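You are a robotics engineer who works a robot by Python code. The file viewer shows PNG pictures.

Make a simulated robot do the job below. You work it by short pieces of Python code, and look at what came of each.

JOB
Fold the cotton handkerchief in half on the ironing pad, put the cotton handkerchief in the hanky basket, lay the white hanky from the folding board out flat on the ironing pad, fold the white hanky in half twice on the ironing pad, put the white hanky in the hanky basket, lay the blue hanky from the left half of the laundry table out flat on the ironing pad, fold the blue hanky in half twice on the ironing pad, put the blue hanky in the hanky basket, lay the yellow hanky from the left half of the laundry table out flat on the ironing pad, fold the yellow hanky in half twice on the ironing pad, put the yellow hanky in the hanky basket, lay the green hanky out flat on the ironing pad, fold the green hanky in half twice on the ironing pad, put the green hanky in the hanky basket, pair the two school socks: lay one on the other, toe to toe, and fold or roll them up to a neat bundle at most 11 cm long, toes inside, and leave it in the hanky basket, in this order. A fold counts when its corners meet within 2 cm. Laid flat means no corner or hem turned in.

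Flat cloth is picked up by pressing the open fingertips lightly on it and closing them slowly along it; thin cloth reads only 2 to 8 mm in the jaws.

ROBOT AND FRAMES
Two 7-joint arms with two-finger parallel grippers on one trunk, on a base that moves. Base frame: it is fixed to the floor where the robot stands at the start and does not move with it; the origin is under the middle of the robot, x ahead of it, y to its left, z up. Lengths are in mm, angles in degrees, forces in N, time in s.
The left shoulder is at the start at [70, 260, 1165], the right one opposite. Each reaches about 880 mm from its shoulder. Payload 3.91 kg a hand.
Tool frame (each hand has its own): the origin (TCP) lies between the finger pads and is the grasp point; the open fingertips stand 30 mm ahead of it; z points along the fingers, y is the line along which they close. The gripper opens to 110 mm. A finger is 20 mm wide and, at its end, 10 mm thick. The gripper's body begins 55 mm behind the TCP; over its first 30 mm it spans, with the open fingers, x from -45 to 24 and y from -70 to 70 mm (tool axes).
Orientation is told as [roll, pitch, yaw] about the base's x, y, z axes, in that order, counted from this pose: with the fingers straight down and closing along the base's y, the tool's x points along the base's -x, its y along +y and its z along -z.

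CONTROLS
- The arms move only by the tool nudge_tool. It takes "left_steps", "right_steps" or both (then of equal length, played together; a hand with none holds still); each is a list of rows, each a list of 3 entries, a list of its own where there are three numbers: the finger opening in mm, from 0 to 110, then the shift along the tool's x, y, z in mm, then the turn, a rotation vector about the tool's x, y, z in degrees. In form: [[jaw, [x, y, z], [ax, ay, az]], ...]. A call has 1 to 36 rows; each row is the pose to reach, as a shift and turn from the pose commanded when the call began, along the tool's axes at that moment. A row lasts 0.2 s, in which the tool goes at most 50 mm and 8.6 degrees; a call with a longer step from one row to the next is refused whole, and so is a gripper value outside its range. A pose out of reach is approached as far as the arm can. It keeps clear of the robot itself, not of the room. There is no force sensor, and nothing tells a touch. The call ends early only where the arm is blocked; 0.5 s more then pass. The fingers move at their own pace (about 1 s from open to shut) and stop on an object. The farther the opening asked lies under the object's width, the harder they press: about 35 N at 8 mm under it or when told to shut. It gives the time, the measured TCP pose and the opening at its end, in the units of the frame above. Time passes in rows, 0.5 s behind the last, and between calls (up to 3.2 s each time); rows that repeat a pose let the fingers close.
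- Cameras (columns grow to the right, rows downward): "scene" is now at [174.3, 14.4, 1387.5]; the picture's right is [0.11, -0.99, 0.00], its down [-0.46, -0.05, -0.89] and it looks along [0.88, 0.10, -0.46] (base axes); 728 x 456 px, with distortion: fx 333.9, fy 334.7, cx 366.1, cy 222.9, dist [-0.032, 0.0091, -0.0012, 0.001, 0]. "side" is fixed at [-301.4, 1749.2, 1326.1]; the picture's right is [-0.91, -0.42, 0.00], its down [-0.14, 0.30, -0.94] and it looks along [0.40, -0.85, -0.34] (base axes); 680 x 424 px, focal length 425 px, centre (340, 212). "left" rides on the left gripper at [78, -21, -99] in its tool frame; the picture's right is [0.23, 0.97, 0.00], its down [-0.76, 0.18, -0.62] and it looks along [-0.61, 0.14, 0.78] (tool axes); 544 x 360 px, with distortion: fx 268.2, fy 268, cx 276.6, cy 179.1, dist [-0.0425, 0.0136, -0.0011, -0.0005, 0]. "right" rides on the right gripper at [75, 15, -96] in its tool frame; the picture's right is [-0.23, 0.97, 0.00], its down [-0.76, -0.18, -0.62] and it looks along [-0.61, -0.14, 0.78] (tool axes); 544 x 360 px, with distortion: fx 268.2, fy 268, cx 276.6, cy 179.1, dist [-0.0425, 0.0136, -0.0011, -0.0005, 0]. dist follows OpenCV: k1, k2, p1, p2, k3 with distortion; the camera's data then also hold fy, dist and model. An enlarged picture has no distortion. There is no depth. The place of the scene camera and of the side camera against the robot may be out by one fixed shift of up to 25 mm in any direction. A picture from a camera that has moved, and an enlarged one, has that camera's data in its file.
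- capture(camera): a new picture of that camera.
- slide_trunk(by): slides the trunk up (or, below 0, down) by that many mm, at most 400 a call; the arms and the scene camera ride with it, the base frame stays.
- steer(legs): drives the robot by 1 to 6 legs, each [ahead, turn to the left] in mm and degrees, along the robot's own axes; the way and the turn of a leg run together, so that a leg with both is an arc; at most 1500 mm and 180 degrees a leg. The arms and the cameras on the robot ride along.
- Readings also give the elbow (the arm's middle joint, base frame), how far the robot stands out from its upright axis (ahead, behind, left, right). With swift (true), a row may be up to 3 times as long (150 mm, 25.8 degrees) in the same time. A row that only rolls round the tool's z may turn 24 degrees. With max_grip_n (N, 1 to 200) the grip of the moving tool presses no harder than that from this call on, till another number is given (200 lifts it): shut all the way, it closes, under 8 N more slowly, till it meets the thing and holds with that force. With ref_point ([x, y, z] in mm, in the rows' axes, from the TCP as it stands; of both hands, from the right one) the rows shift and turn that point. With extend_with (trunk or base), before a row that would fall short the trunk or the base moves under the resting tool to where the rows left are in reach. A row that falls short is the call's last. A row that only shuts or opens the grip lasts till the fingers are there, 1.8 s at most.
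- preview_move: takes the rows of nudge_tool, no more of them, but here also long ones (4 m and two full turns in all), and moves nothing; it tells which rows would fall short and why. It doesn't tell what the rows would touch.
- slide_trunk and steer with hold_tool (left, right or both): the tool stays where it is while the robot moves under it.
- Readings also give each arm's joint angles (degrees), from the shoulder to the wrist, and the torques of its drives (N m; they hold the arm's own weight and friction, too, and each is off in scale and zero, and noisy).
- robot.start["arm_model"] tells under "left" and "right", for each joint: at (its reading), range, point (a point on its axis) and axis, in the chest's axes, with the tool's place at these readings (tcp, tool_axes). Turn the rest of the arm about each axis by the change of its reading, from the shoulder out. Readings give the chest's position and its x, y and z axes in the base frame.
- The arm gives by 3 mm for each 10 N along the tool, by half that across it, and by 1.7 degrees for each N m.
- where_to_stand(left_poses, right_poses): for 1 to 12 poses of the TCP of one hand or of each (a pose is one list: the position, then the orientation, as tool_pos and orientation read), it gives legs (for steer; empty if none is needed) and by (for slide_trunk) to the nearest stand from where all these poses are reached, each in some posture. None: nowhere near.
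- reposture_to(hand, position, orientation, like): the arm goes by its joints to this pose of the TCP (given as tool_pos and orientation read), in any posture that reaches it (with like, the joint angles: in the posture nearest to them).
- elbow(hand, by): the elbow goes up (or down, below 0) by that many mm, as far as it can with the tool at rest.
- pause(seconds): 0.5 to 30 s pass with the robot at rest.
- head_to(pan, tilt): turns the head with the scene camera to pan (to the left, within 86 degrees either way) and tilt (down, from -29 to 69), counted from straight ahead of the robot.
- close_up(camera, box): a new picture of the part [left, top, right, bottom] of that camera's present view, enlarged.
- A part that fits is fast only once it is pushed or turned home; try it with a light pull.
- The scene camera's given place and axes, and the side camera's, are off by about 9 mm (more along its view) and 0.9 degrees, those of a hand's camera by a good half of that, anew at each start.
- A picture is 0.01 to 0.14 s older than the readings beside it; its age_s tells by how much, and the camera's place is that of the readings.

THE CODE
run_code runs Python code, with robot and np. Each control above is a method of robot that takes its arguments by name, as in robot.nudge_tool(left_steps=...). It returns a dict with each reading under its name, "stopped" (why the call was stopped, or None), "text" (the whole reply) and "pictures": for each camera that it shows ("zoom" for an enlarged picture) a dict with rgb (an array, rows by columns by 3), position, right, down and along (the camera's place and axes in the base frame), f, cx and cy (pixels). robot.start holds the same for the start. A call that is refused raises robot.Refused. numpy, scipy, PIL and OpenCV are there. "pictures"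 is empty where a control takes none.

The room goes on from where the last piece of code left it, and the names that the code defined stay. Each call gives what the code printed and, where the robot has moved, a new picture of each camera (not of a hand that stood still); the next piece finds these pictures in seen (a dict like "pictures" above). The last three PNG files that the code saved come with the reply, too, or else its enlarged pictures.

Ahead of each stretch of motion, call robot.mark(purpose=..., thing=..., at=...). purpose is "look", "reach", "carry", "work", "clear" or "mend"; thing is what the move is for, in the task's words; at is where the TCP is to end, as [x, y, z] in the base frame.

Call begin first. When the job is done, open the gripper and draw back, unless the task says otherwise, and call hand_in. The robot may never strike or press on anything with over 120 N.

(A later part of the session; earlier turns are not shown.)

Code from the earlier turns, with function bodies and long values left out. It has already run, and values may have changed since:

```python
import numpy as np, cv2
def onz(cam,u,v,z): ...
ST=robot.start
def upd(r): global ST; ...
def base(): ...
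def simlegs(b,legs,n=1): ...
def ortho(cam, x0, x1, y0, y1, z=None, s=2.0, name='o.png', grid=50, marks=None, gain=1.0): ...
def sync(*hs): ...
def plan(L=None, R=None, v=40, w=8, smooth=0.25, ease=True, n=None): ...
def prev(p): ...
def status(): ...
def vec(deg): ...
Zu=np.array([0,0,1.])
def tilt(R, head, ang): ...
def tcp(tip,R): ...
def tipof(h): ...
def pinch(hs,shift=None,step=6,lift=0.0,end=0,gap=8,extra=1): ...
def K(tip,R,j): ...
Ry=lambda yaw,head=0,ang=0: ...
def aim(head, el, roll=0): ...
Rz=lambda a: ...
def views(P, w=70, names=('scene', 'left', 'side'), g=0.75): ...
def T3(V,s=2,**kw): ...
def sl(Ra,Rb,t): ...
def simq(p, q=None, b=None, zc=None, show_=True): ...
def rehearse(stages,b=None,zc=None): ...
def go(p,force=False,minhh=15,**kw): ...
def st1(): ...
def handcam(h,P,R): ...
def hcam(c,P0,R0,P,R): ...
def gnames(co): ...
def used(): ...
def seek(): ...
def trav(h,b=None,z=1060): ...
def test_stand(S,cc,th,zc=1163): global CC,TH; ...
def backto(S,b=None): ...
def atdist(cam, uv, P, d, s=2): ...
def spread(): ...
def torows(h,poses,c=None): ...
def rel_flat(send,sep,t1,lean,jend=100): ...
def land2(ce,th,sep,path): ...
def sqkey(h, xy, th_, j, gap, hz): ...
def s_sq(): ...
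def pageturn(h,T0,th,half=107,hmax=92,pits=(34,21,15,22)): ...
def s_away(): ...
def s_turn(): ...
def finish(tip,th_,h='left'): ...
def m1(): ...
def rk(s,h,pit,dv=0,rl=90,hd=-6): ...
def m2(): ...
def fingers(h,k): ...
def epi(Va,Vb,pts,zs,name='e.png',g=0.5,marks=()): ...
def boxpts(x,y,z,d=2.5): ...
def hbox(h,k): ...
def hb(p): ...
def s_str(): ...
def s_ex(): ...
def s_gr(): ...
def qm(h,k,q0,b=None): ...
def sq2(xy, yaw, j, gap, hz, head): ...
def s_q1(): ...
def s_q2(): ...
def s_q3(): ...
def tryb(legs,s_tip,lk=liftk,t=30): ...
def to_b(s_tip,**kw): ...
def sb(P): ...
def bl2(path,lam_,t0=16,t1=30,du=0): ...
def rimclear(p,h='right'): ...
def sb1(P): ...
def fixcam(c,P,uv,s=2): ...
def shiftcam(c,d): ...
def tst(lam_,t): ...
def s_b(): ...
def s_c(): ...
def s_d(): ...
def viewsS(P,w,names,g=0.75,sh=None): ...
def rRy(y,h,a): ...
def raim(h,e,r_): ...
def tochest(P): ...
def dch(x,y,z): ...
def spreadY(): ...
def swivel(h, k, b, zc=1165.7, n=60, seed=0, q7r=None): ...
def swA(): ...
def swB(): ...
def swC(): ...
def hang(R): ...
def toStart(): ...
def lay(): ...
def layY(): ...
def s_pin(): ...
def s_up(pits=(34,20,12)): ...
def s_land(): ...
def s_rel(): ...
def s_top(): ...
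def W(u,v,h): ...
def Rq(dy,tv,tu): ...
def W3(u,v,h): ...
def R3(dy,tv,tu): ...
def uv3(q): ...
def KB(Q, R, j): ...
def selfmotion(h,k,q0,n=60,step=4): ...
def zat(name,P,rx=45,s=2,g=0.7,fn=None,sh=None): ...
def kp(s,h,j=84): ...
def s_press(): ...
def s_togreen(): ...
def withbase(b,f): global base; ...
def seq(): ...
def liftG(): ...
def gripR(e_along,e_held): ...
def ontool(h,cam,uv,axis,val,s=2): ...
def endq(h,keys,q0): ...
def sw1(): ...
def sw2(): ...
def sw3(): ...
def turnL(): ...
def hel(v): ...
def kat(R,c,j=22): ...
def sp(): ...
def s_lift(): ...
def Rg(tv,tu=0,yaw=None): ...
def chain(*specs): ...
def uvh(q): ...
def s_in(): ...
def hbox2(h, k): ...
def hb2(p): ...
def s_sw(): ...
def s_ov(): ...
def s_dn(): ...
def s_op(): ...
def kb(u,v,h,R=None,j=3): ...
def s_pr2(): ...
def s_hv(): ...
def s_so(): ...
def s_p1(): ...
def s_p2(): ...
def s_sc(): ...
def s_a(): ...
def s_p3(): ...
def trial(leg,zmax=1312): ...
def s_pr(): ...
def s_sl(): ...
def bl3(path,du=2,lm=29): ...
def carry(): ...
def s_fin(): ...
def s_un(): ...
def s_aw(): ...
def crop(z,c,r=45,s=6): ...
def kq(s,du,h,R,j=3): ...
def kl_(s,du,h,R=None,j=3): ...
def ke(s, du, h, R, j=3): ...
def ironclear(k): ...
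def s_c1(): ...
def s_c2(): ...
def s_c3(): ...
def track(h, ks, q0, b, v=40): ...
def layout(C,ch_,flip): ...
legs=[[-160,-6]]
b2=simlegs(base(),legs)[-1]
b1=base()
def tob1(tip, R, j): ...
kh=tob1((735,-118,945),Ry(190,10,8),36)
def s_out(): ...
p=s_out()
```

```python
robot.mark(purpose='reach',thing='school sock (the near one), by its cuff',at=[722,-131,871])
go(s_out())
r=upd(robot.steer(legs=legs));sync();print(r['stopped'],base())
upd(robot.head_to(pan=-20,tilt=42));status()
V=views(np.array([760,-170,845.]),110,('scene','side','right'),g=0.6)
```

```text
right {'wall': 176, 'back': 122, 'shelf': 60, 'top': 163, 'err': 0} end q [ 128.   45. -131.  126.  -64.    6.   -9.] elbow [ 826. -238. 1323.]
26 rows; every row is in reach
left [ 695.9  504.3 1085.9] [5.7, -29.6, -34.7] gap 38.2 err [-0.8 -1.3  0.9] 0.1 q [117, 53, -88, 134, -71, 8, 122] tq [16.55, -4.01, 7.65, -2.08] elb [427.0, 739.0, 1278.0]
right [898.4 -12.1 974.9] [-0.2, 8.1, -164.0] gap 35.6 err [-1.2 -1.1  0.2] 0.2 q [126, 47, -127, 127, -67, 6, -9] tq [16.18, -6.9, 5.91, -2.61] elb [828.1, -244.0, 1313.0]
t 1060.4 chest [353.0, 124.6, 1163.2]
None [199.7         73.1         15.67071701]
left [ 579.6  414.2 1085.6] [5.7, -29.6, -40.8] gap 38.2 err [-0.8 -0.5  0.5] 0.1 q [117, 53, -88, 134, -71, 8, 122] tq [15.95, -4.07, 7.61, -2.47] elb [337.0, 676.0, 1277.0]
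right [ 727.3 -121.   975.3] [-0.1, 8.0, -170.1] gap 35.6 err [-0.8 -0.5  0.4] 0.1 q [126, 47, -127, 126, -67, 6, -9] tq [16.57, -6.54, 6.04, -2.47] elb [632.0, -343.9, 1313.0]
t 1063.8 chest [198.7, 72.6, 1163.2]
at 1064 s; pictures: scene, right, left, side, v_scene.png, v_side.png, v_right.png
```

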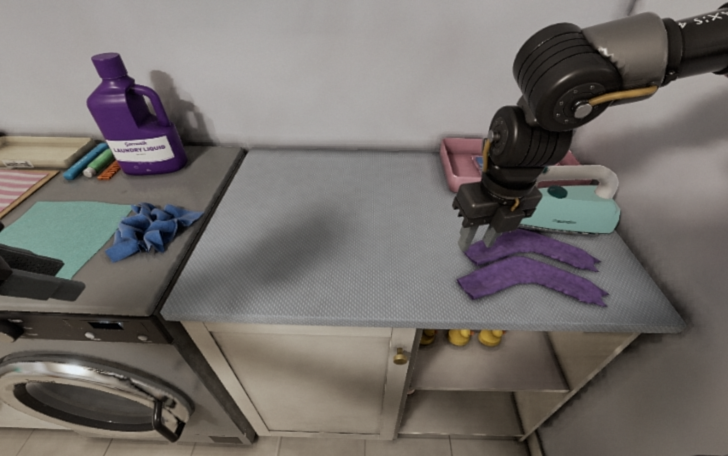

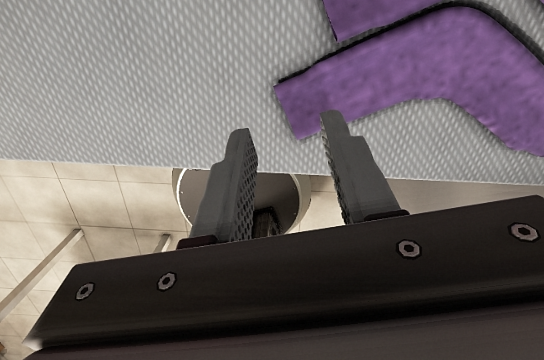

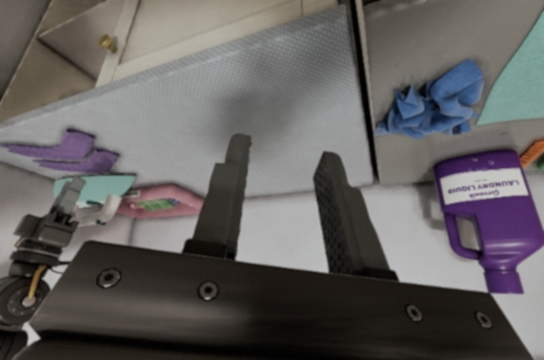

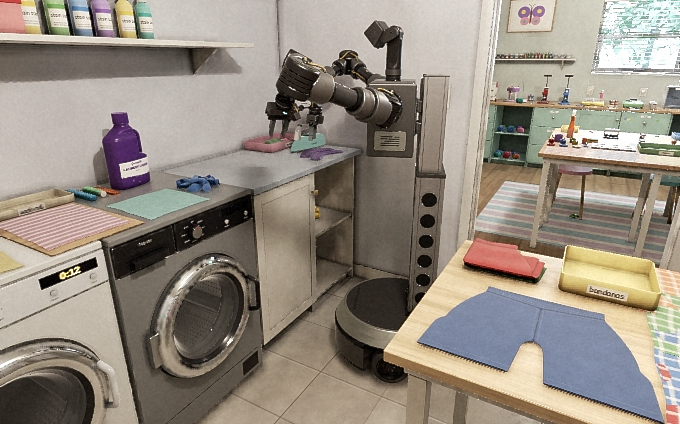

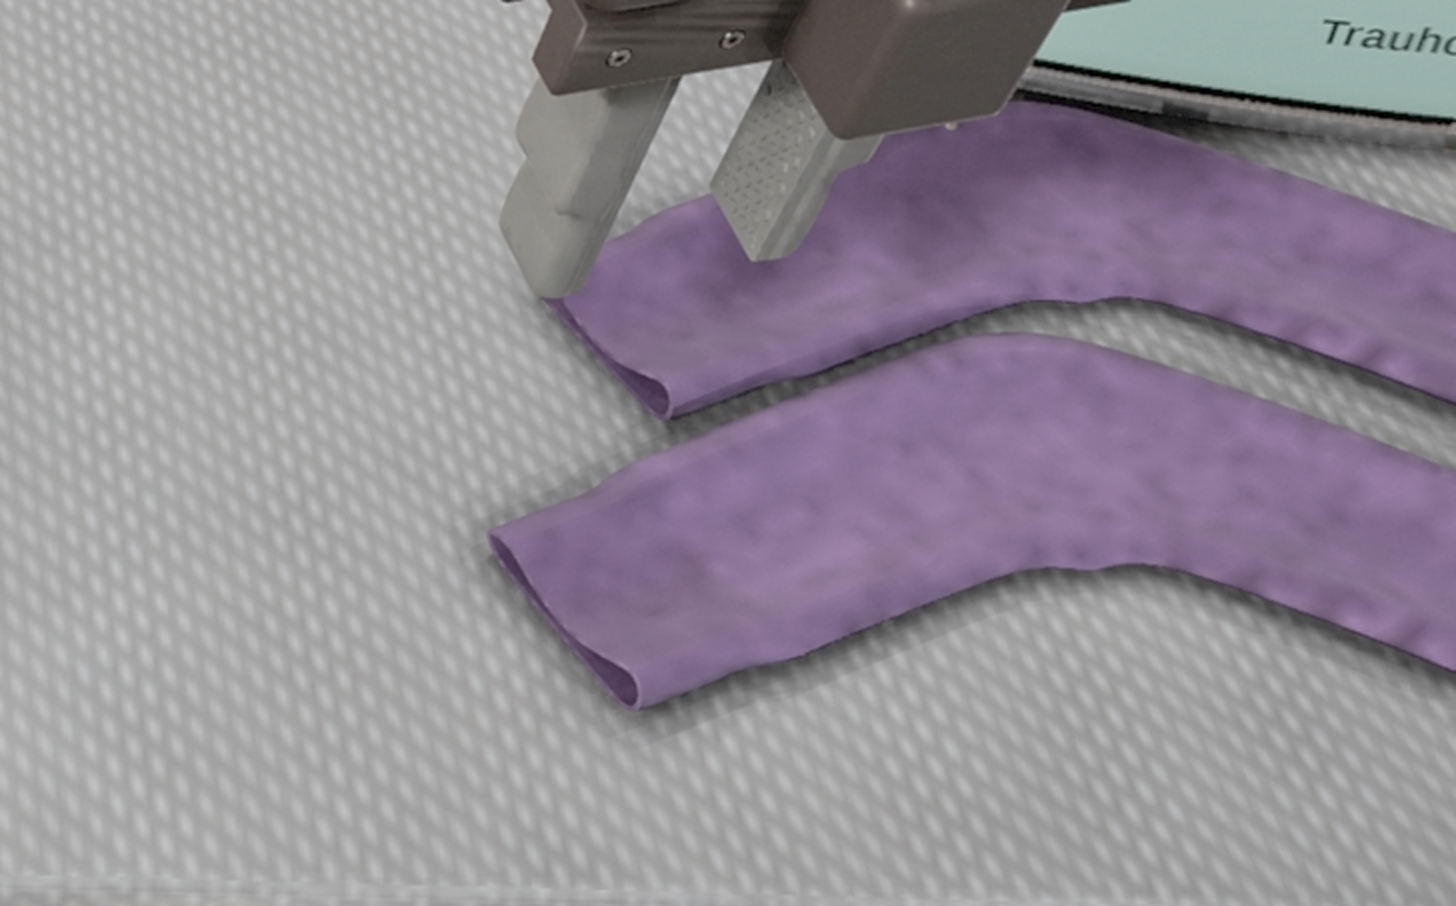

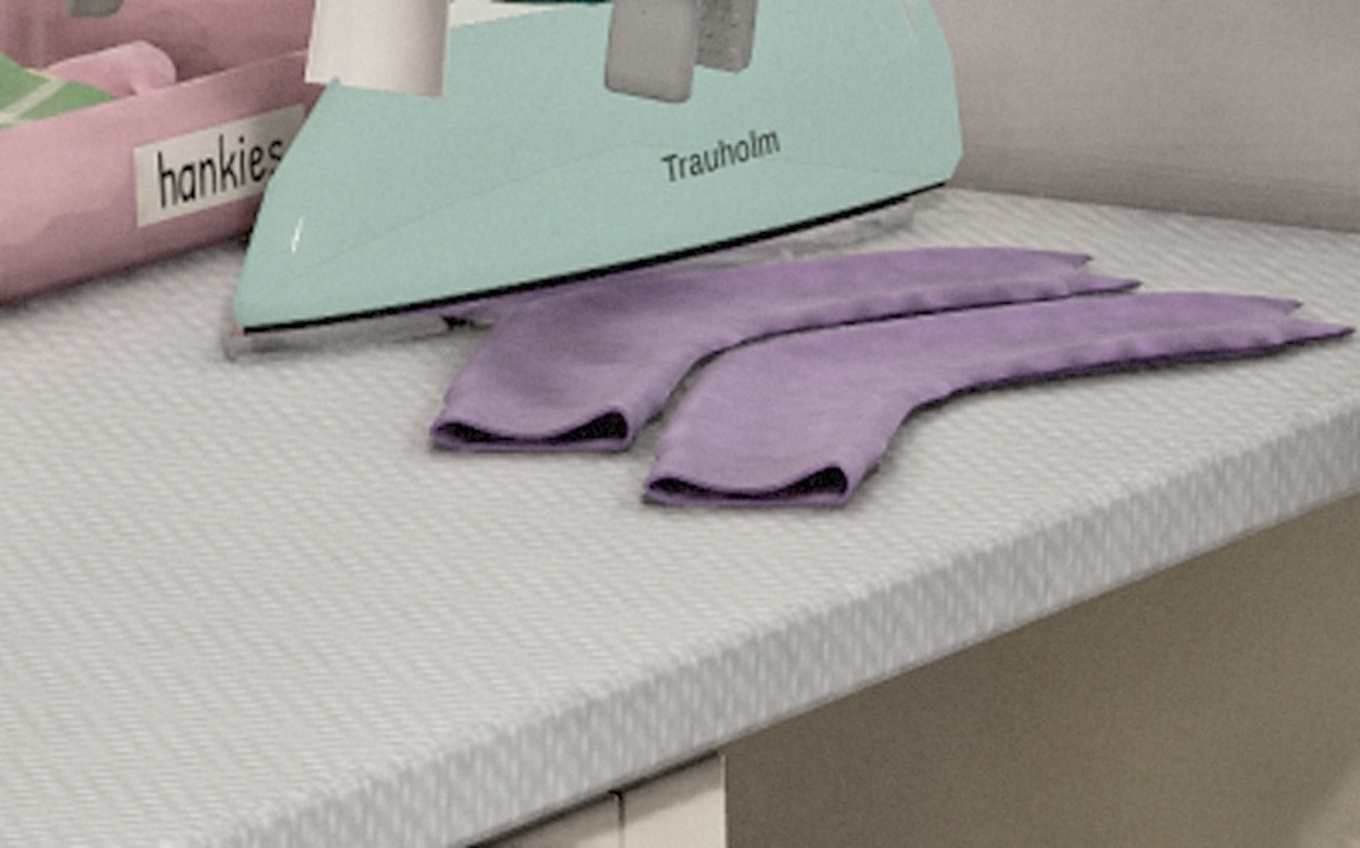

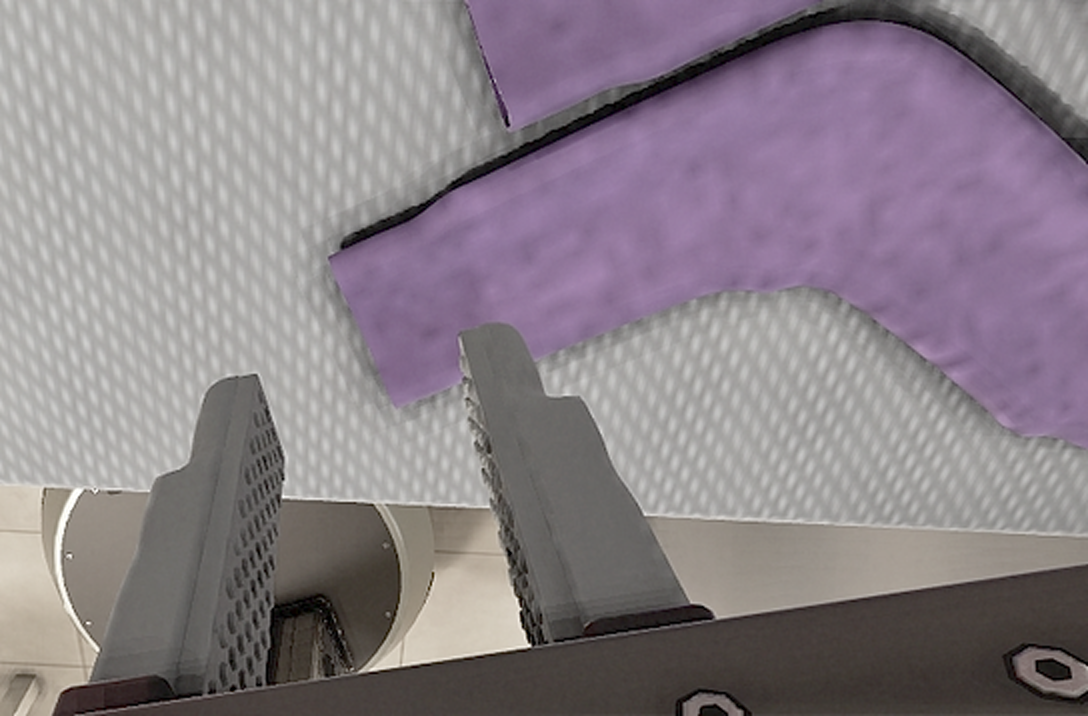

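```python
SP={}
for nm,kw in[('N far',dict(scene=(489,536),side=(645,487),right=(329,257))),('N far sr',dict(side=(645,487),right=(329,257))),('N near',dict(scene=(636,678),side=(841,467),right=(397,408))),('N near low',dict(scene=(636,709),side=(846,503))),('F near top',dict(scene=(668,392),side=(624,412),right=(511,131))),('F near low',dict(scene=(668,417),side=(628,448)))]:
    q,e=T3(V,**kw);SP[nm]=q;print(nm,q,e)
print('F far',onz(V['side'],433/2,447/2,841),onz(V['scene'],549/2,299/2,846))
Z=views(np.array([770,-265,845.]),150,('scene',),g=0.6)
raw0=ortho(Z['scene'],640,900,-450,-80,z=846,s=3,name='o.png',grid=50,gain=1.2)
```

```text
N far [ 738.2 -109.6  846.1] [0.8, 0.5, 1.2]
N far sr [ 738.1 -110.   845.9] [0.8, 0.8]
N near [ 693.2 -128.3  852.5] [1.9, 1.3, 2.3]
N near low [ 693.7 -129.8  842.1] [0.7, 0.7]
F near top [ 770.7 -159.1  853.2] [1.6, 1.4, 2.4]
F near low [ 773.2 -161.8  842.3] [0.8, 0.8]
F far [ 820.58493859 -145.91763574  841.        ] [ 809.43756544 -142.63657083  846.        ]
at 1064 s; pictures: v_scene.png, o.png
```

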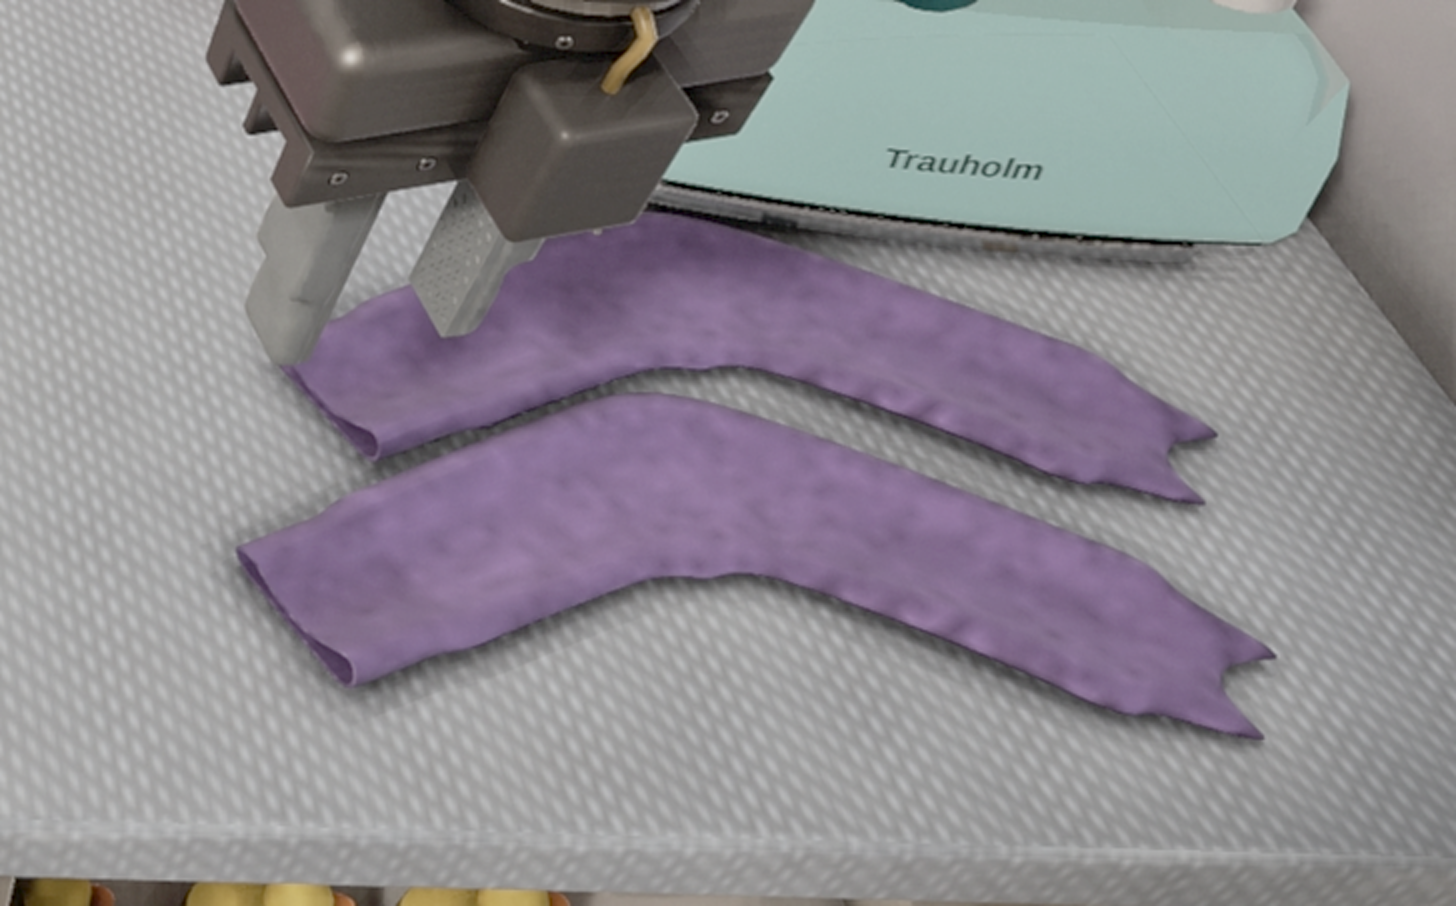

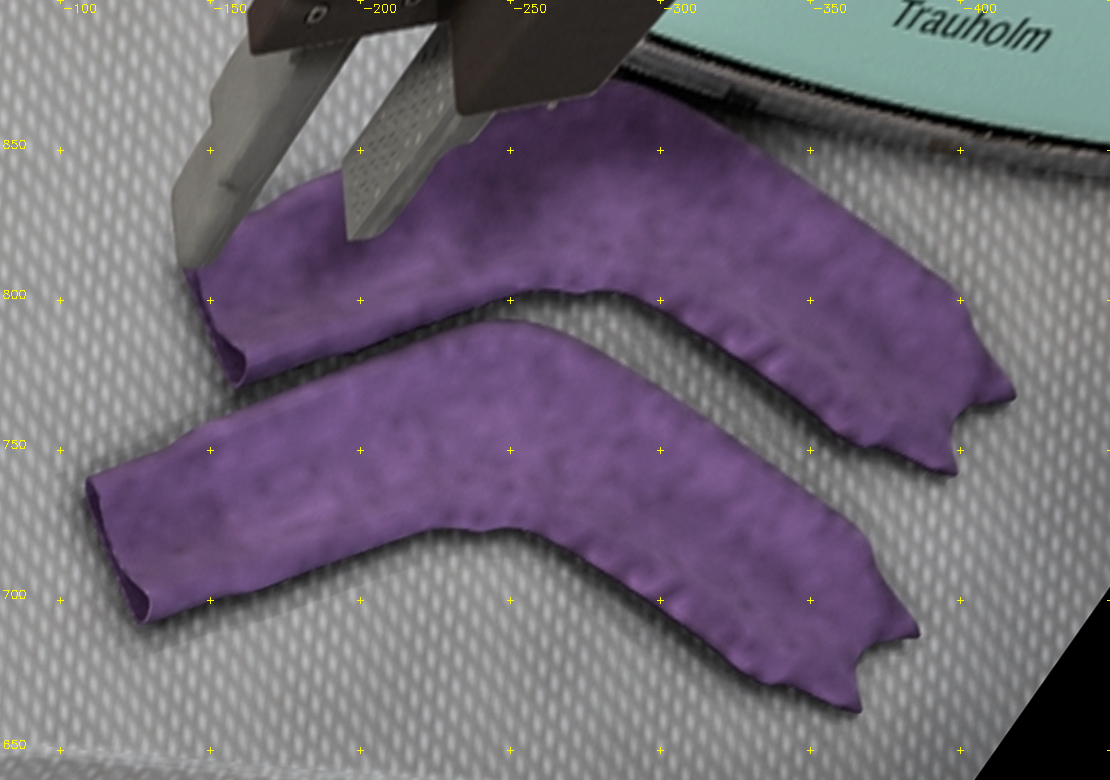

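```python
Rn_=Ry(201,-69,1.5);tN=np.array([716,-119,840.3])+vec(-69)*15
def s_d(): return plan(R=[K(tN+np.array([2,2,40]),Rn_,38),K(tN+Zu*10,Rn_,38),K(tN,Rn_,38)],v=22)
p=chain(s_d,lambda:{'right':[K(tN,Rn_,38)]},lambda:pinch(['right'],step=6))
simq(p)
robot.mark(purpose='reach',thing='school sock (the near one), by its cuff',at=[float(x) for x in tcp(tN,Rn_).round(0)])
go(p)
V=views(tN+Zu*8,55,('scene','side','right'),g=0.55)
```

```text
right margin [45, 67, 15, 19, 17, 109, 146] err 0.5
right {'wall': 115, 'back': 396, 'shelf': 299, 'top': 79, 'err': 0} end q [ 112.   44. -132.  119.  -62.    1.  -26.] elbow [ 667. -323. 1252.]
16 rows; every row is in reach
left [ 579.3  414.3 1085.7] [5.7, -29.6, -40.8] gap 38.2 err [-1.1 -0.4  0.6] 0.1 q [117, 53, -88, 134, -71, 8, 122] tq [16.3, -4.05, 7.03, -2.0] elb [337.0, 675.0, 1277.0]
right [ 720.8 -132.2  872.2] [1.7, -0.2, -159.1] gap 3.4 err [-0.3  0.1  1.9] 0.3 q [110, 46, -127, 119, -65, 1, -26] tq [16.7, -4.47, 5.69, -1.57] elb [666.0, -329.0, 1241.0]
t 1069.1 chest [198.4, 72.7, 1162.7]
at 1069 s; pictures: scene, right, side, v_scene.png, v_side.png, v_right.png
```

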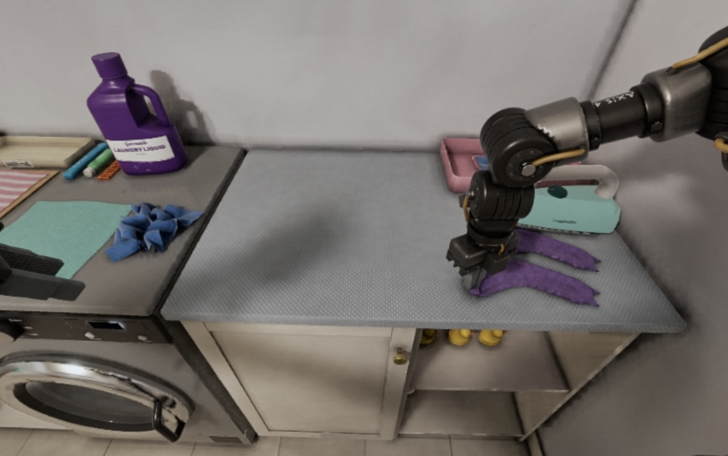

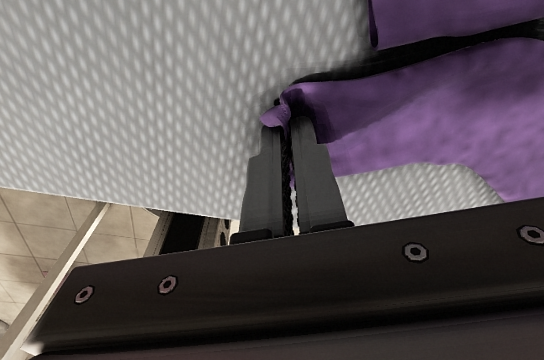

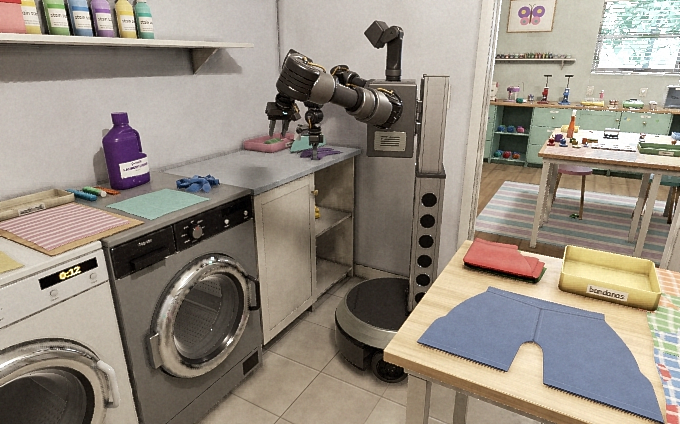

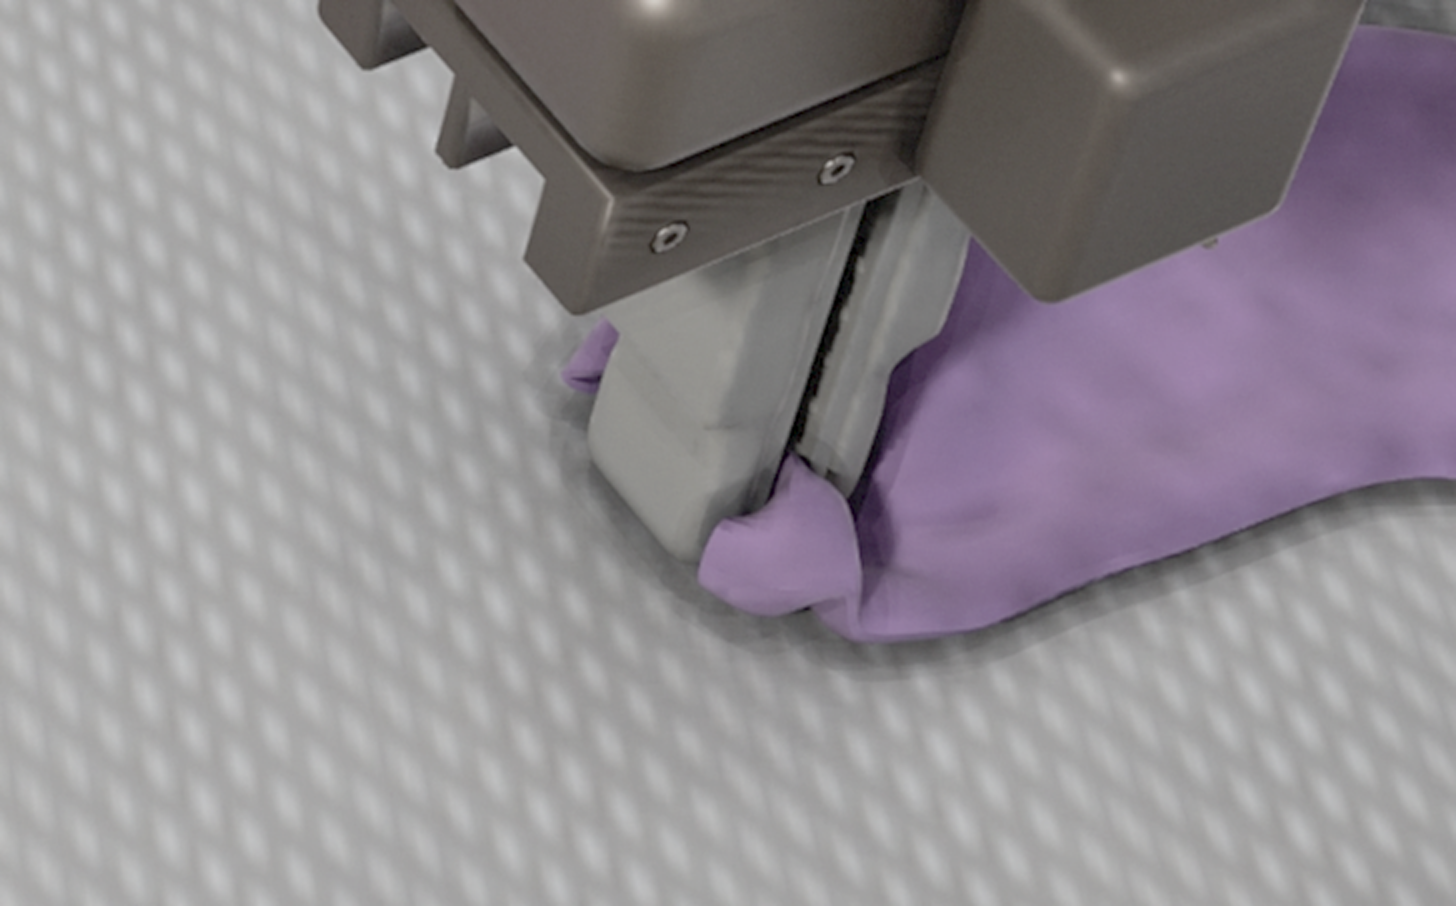

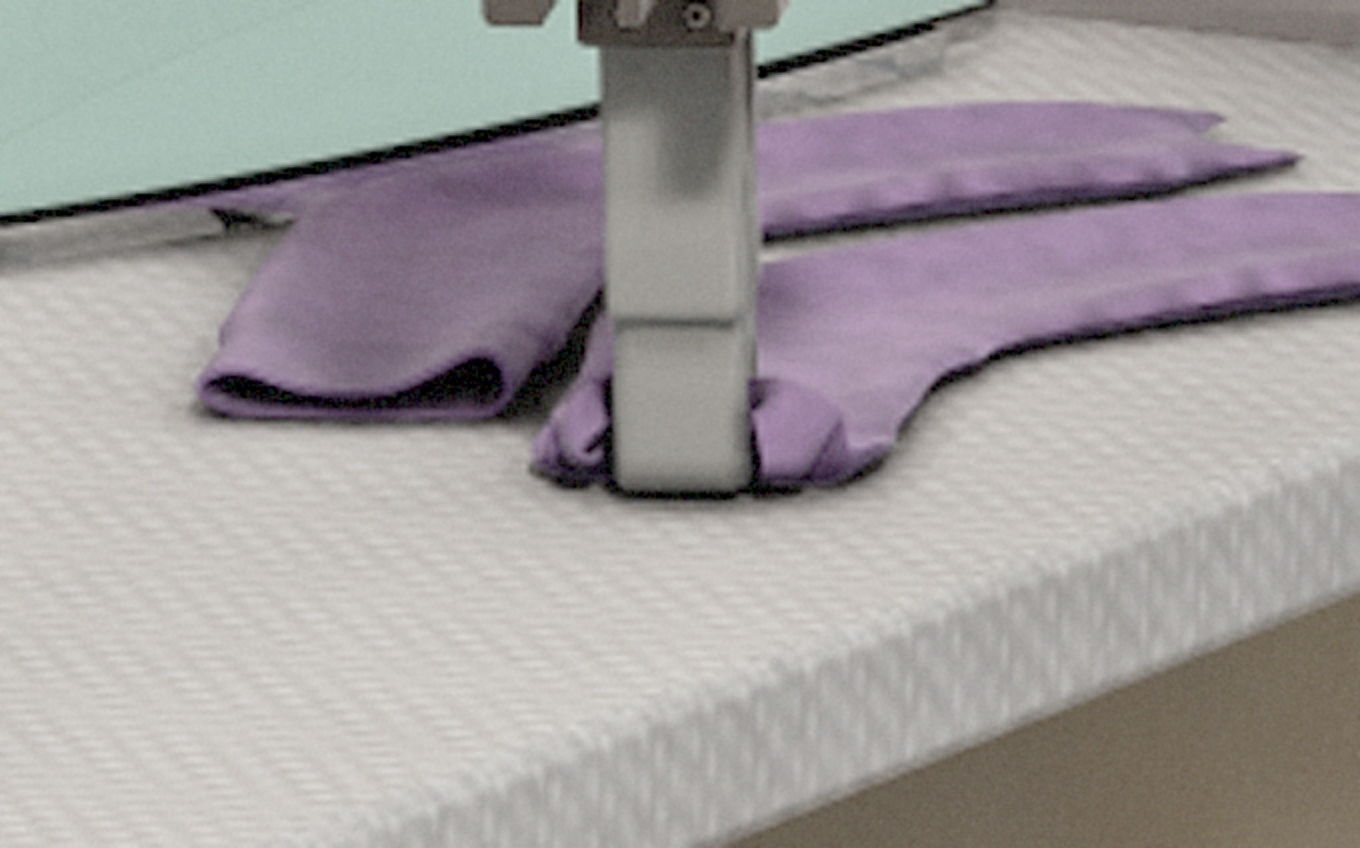

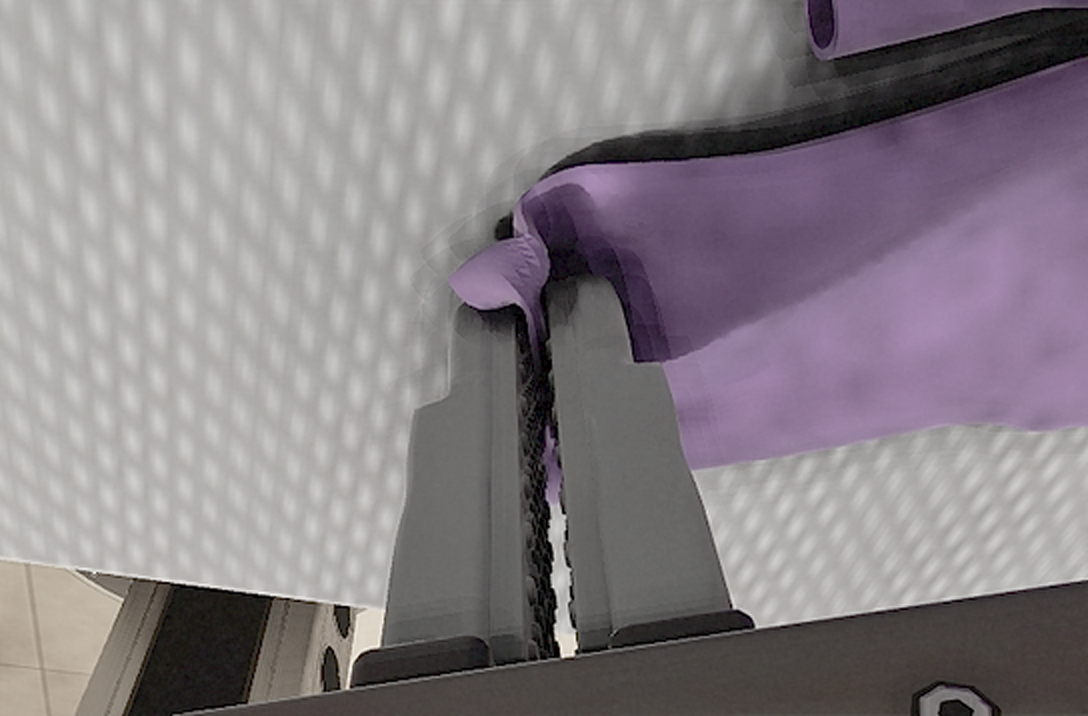

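```python
C0,H0,T0,leg,foot=layout((728,5),74,True);trv=leg+14;G0=C0+vec(leg)*30
Rh=tilt(Ry(trv+90),trv-90,14)
def Rd_(t): return tilt(Rh,trv,t)
def s_lift(t0,R0): return plan(R=[K(t0+np.array([-3,12,35]),R0,0),K(t0+np.array([8,70,150]),sl(R0,Rd_(12),0.25),0),K(np.array([790,70,1105.]),sl(R0,Rd_(12),0.65),0),K(G0+vec(trv)*228+Zu*268,Rd_(12),0)],v=36)
f=lambda:s_lift(tN,Rn_)
rehearse([('lift',f)]);p=f();print(hb(p)[-5:])
robot.mark(purpose='carry',thing='school sock (the near one) to the free part of the pad',at=[float(x) for x in tcp(G0+Zu*15,aim(leg,-48,90)).round(0)])
go(p)
V=views(tipof('right')-Zu*125,150,('scene','side','left'),g=0.6)
```

```text
lift 16 rows, hh 253
right {'wall': 131, 'back': 346, 'shelf': 170, 'top': 98, 'err': 0} end q [ 123.  -11. -121.   49.  -75.   33.   15.] elbow [ 613.   19. 1351.]
   right margin [40, 12, 21, 22, 9, 82, 148] err 0.1
nearest at end [ 629.  458. 1161.] [ 821.  304. 1212.]
[274, 267, 259, 253, 251]
right {'wall': 131, 'back': 346, 'shelf': 170, 'top': 98, 'err': 0} end q [ 123.  -11. -121.   49.  -75.   33.   15.] elbow [ 613.   19. 1351.]
16 rows; every row is in reach
left [ 579.7  414.2 1085.6] [5.7, -29.6, -40.8] gap 38.2 err [-0.7 -0.5  0.5] 0.1 q [117, 53, -88, 134, -71, 8, 122] tq [16.19, -3.6, 7.16, -2.25] elb [337.0, 675.0, 1277.0]
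right [ 846.8  224.7 1137. ] [-12.6, 13.7, 148.5] gap 3.4 err [-1.4 -0.7  0.5] 0.3 q [125, -10, -124, 52, -71, 34, 19] tq [23.47, 5.5, 3.06, -5.46] elb [611.0, 13.0, 1360.0]
t 1072.8 chest [198.8, 72.7, 1162.8]
at 1076 s; pictures: scene, right, side, v_scene.png, v_side.png, v_left.png
```

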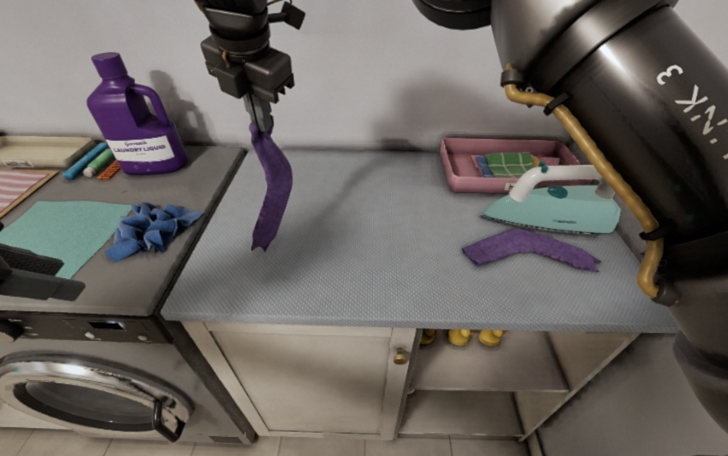

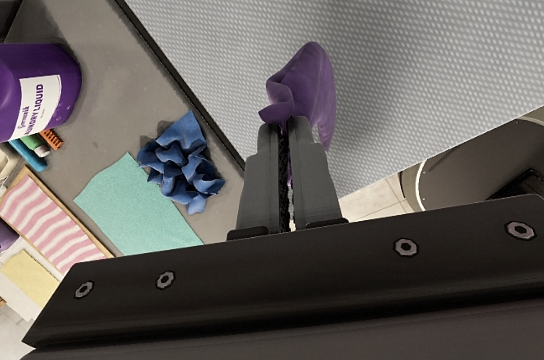

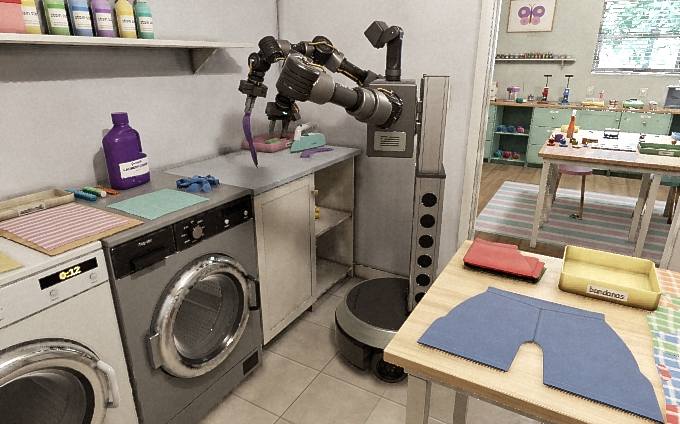

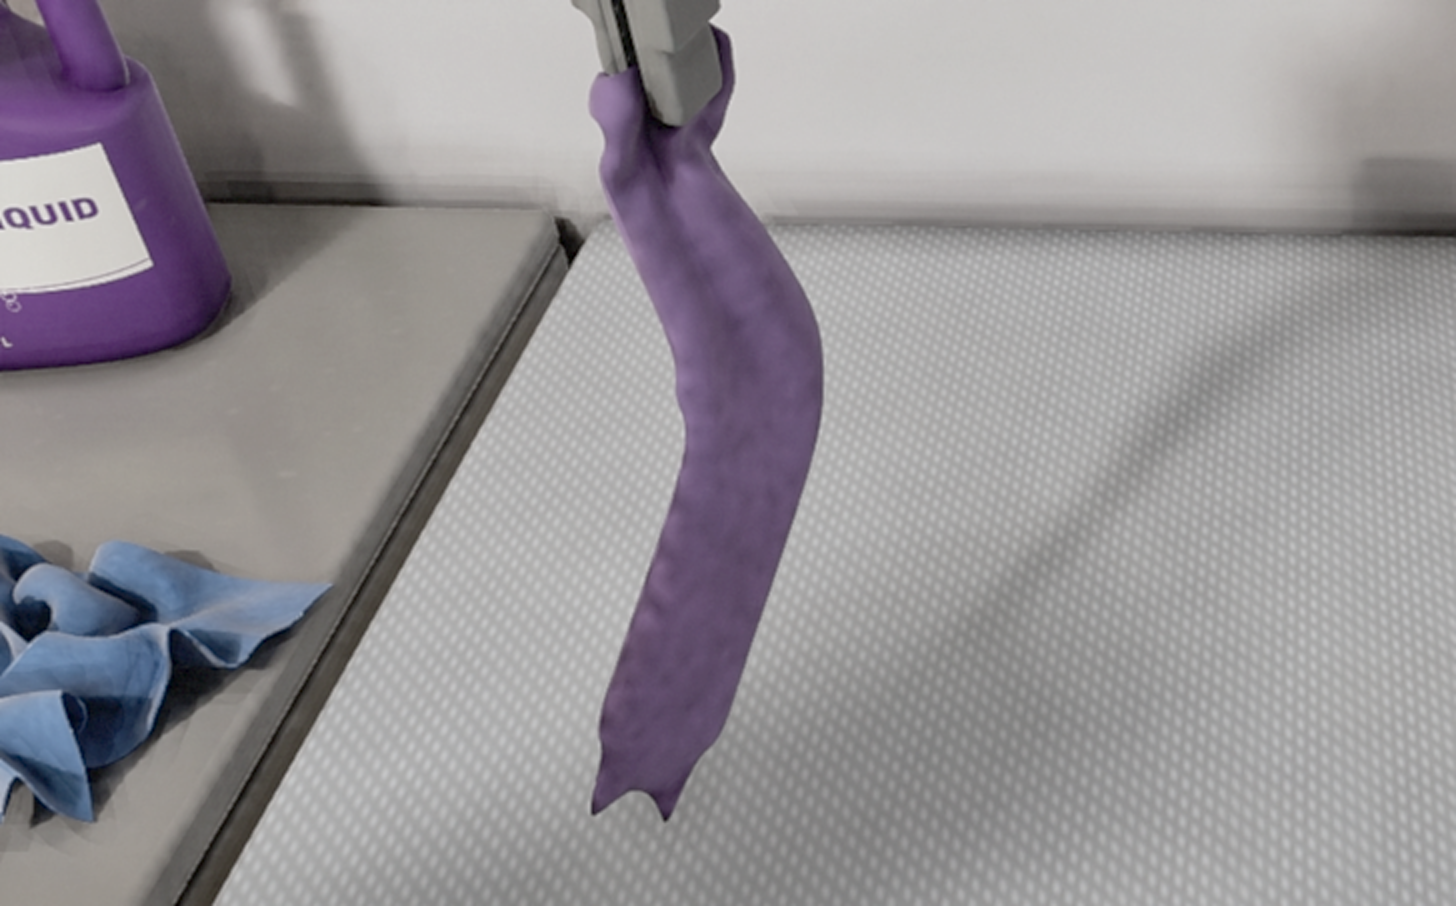

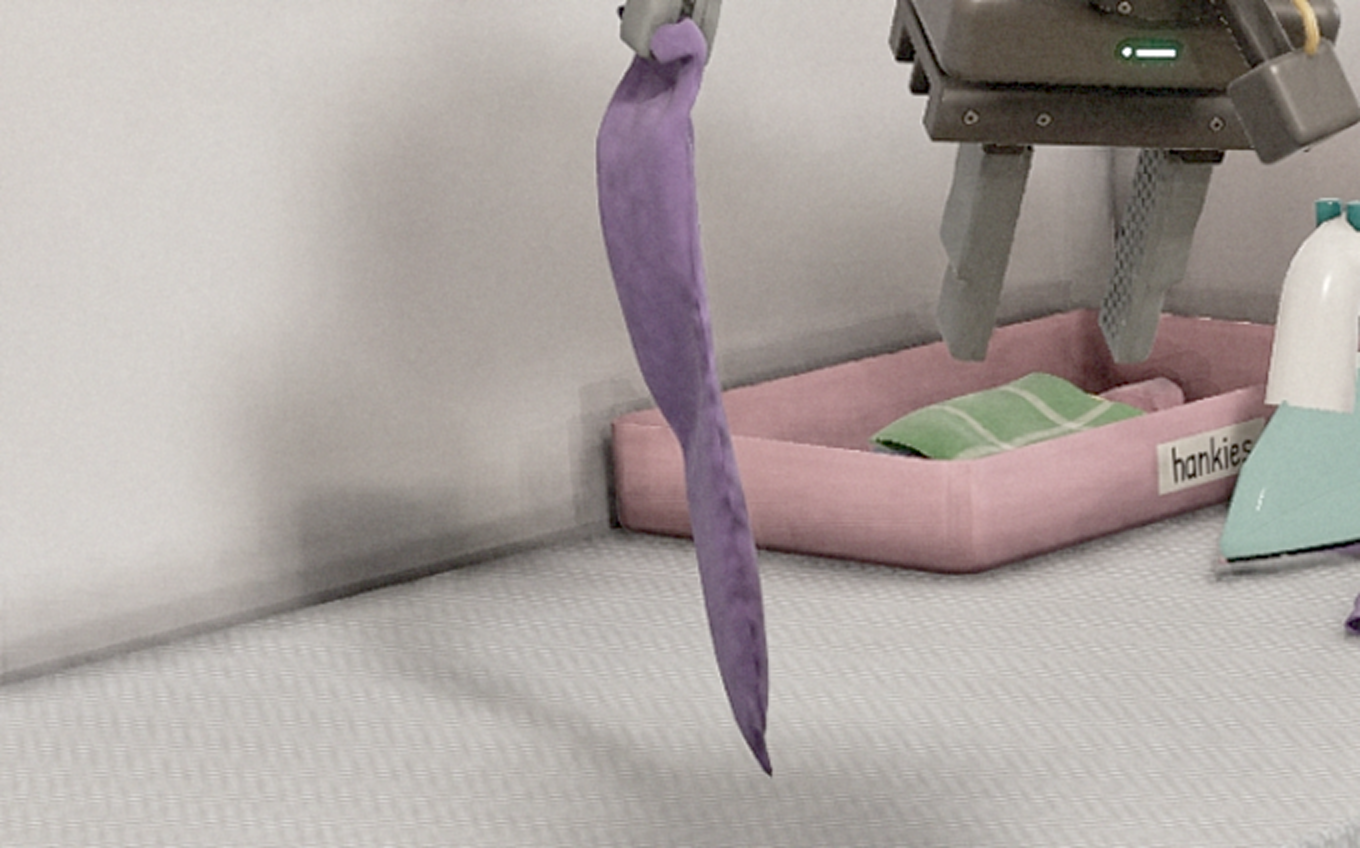

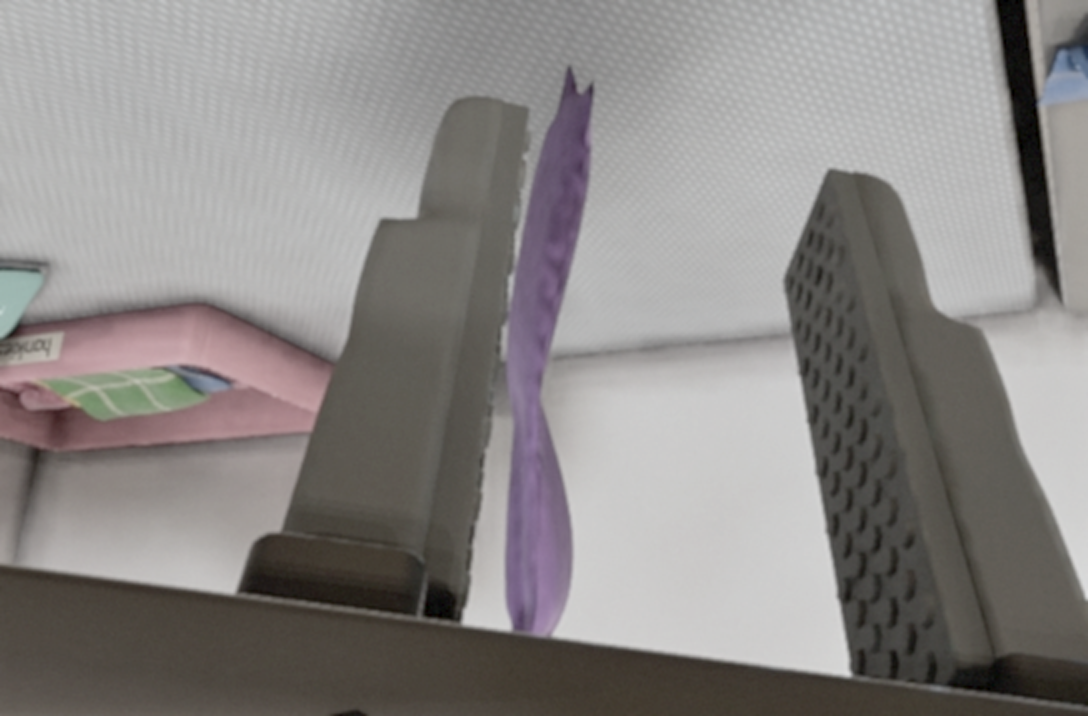

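```python
hA_=T3(V,scene=(592,815),left=(594,83));hB_=T3(V,scene=(668,823),left=(569,65));print(hA_,hB_,T3(V,scene=(668,823),side=(771,777)))
d=hB_[0]-hA_[0];print('toe line heading',np.degrees(np.arctan2(d[1],d[0])),'tip',tipof('right'))
V2=views(tipof('right')-Zu*125,150,('scene','left'),g=0.6)
```

```text
(array([788.1, 280.5, 897.3]), [3.7, 3.7]) (array([800.4, 261.9, 878.2]), [3.0, 3.0]) (array([803.9, 263.3, 873.8]), [2.5, 2.5])
toe line heading -56.523721703897465 tip [ 857.4480227   227.26303101 1108.        ]
at 1078 s; pictures: v_scene.png, v_left.png
```

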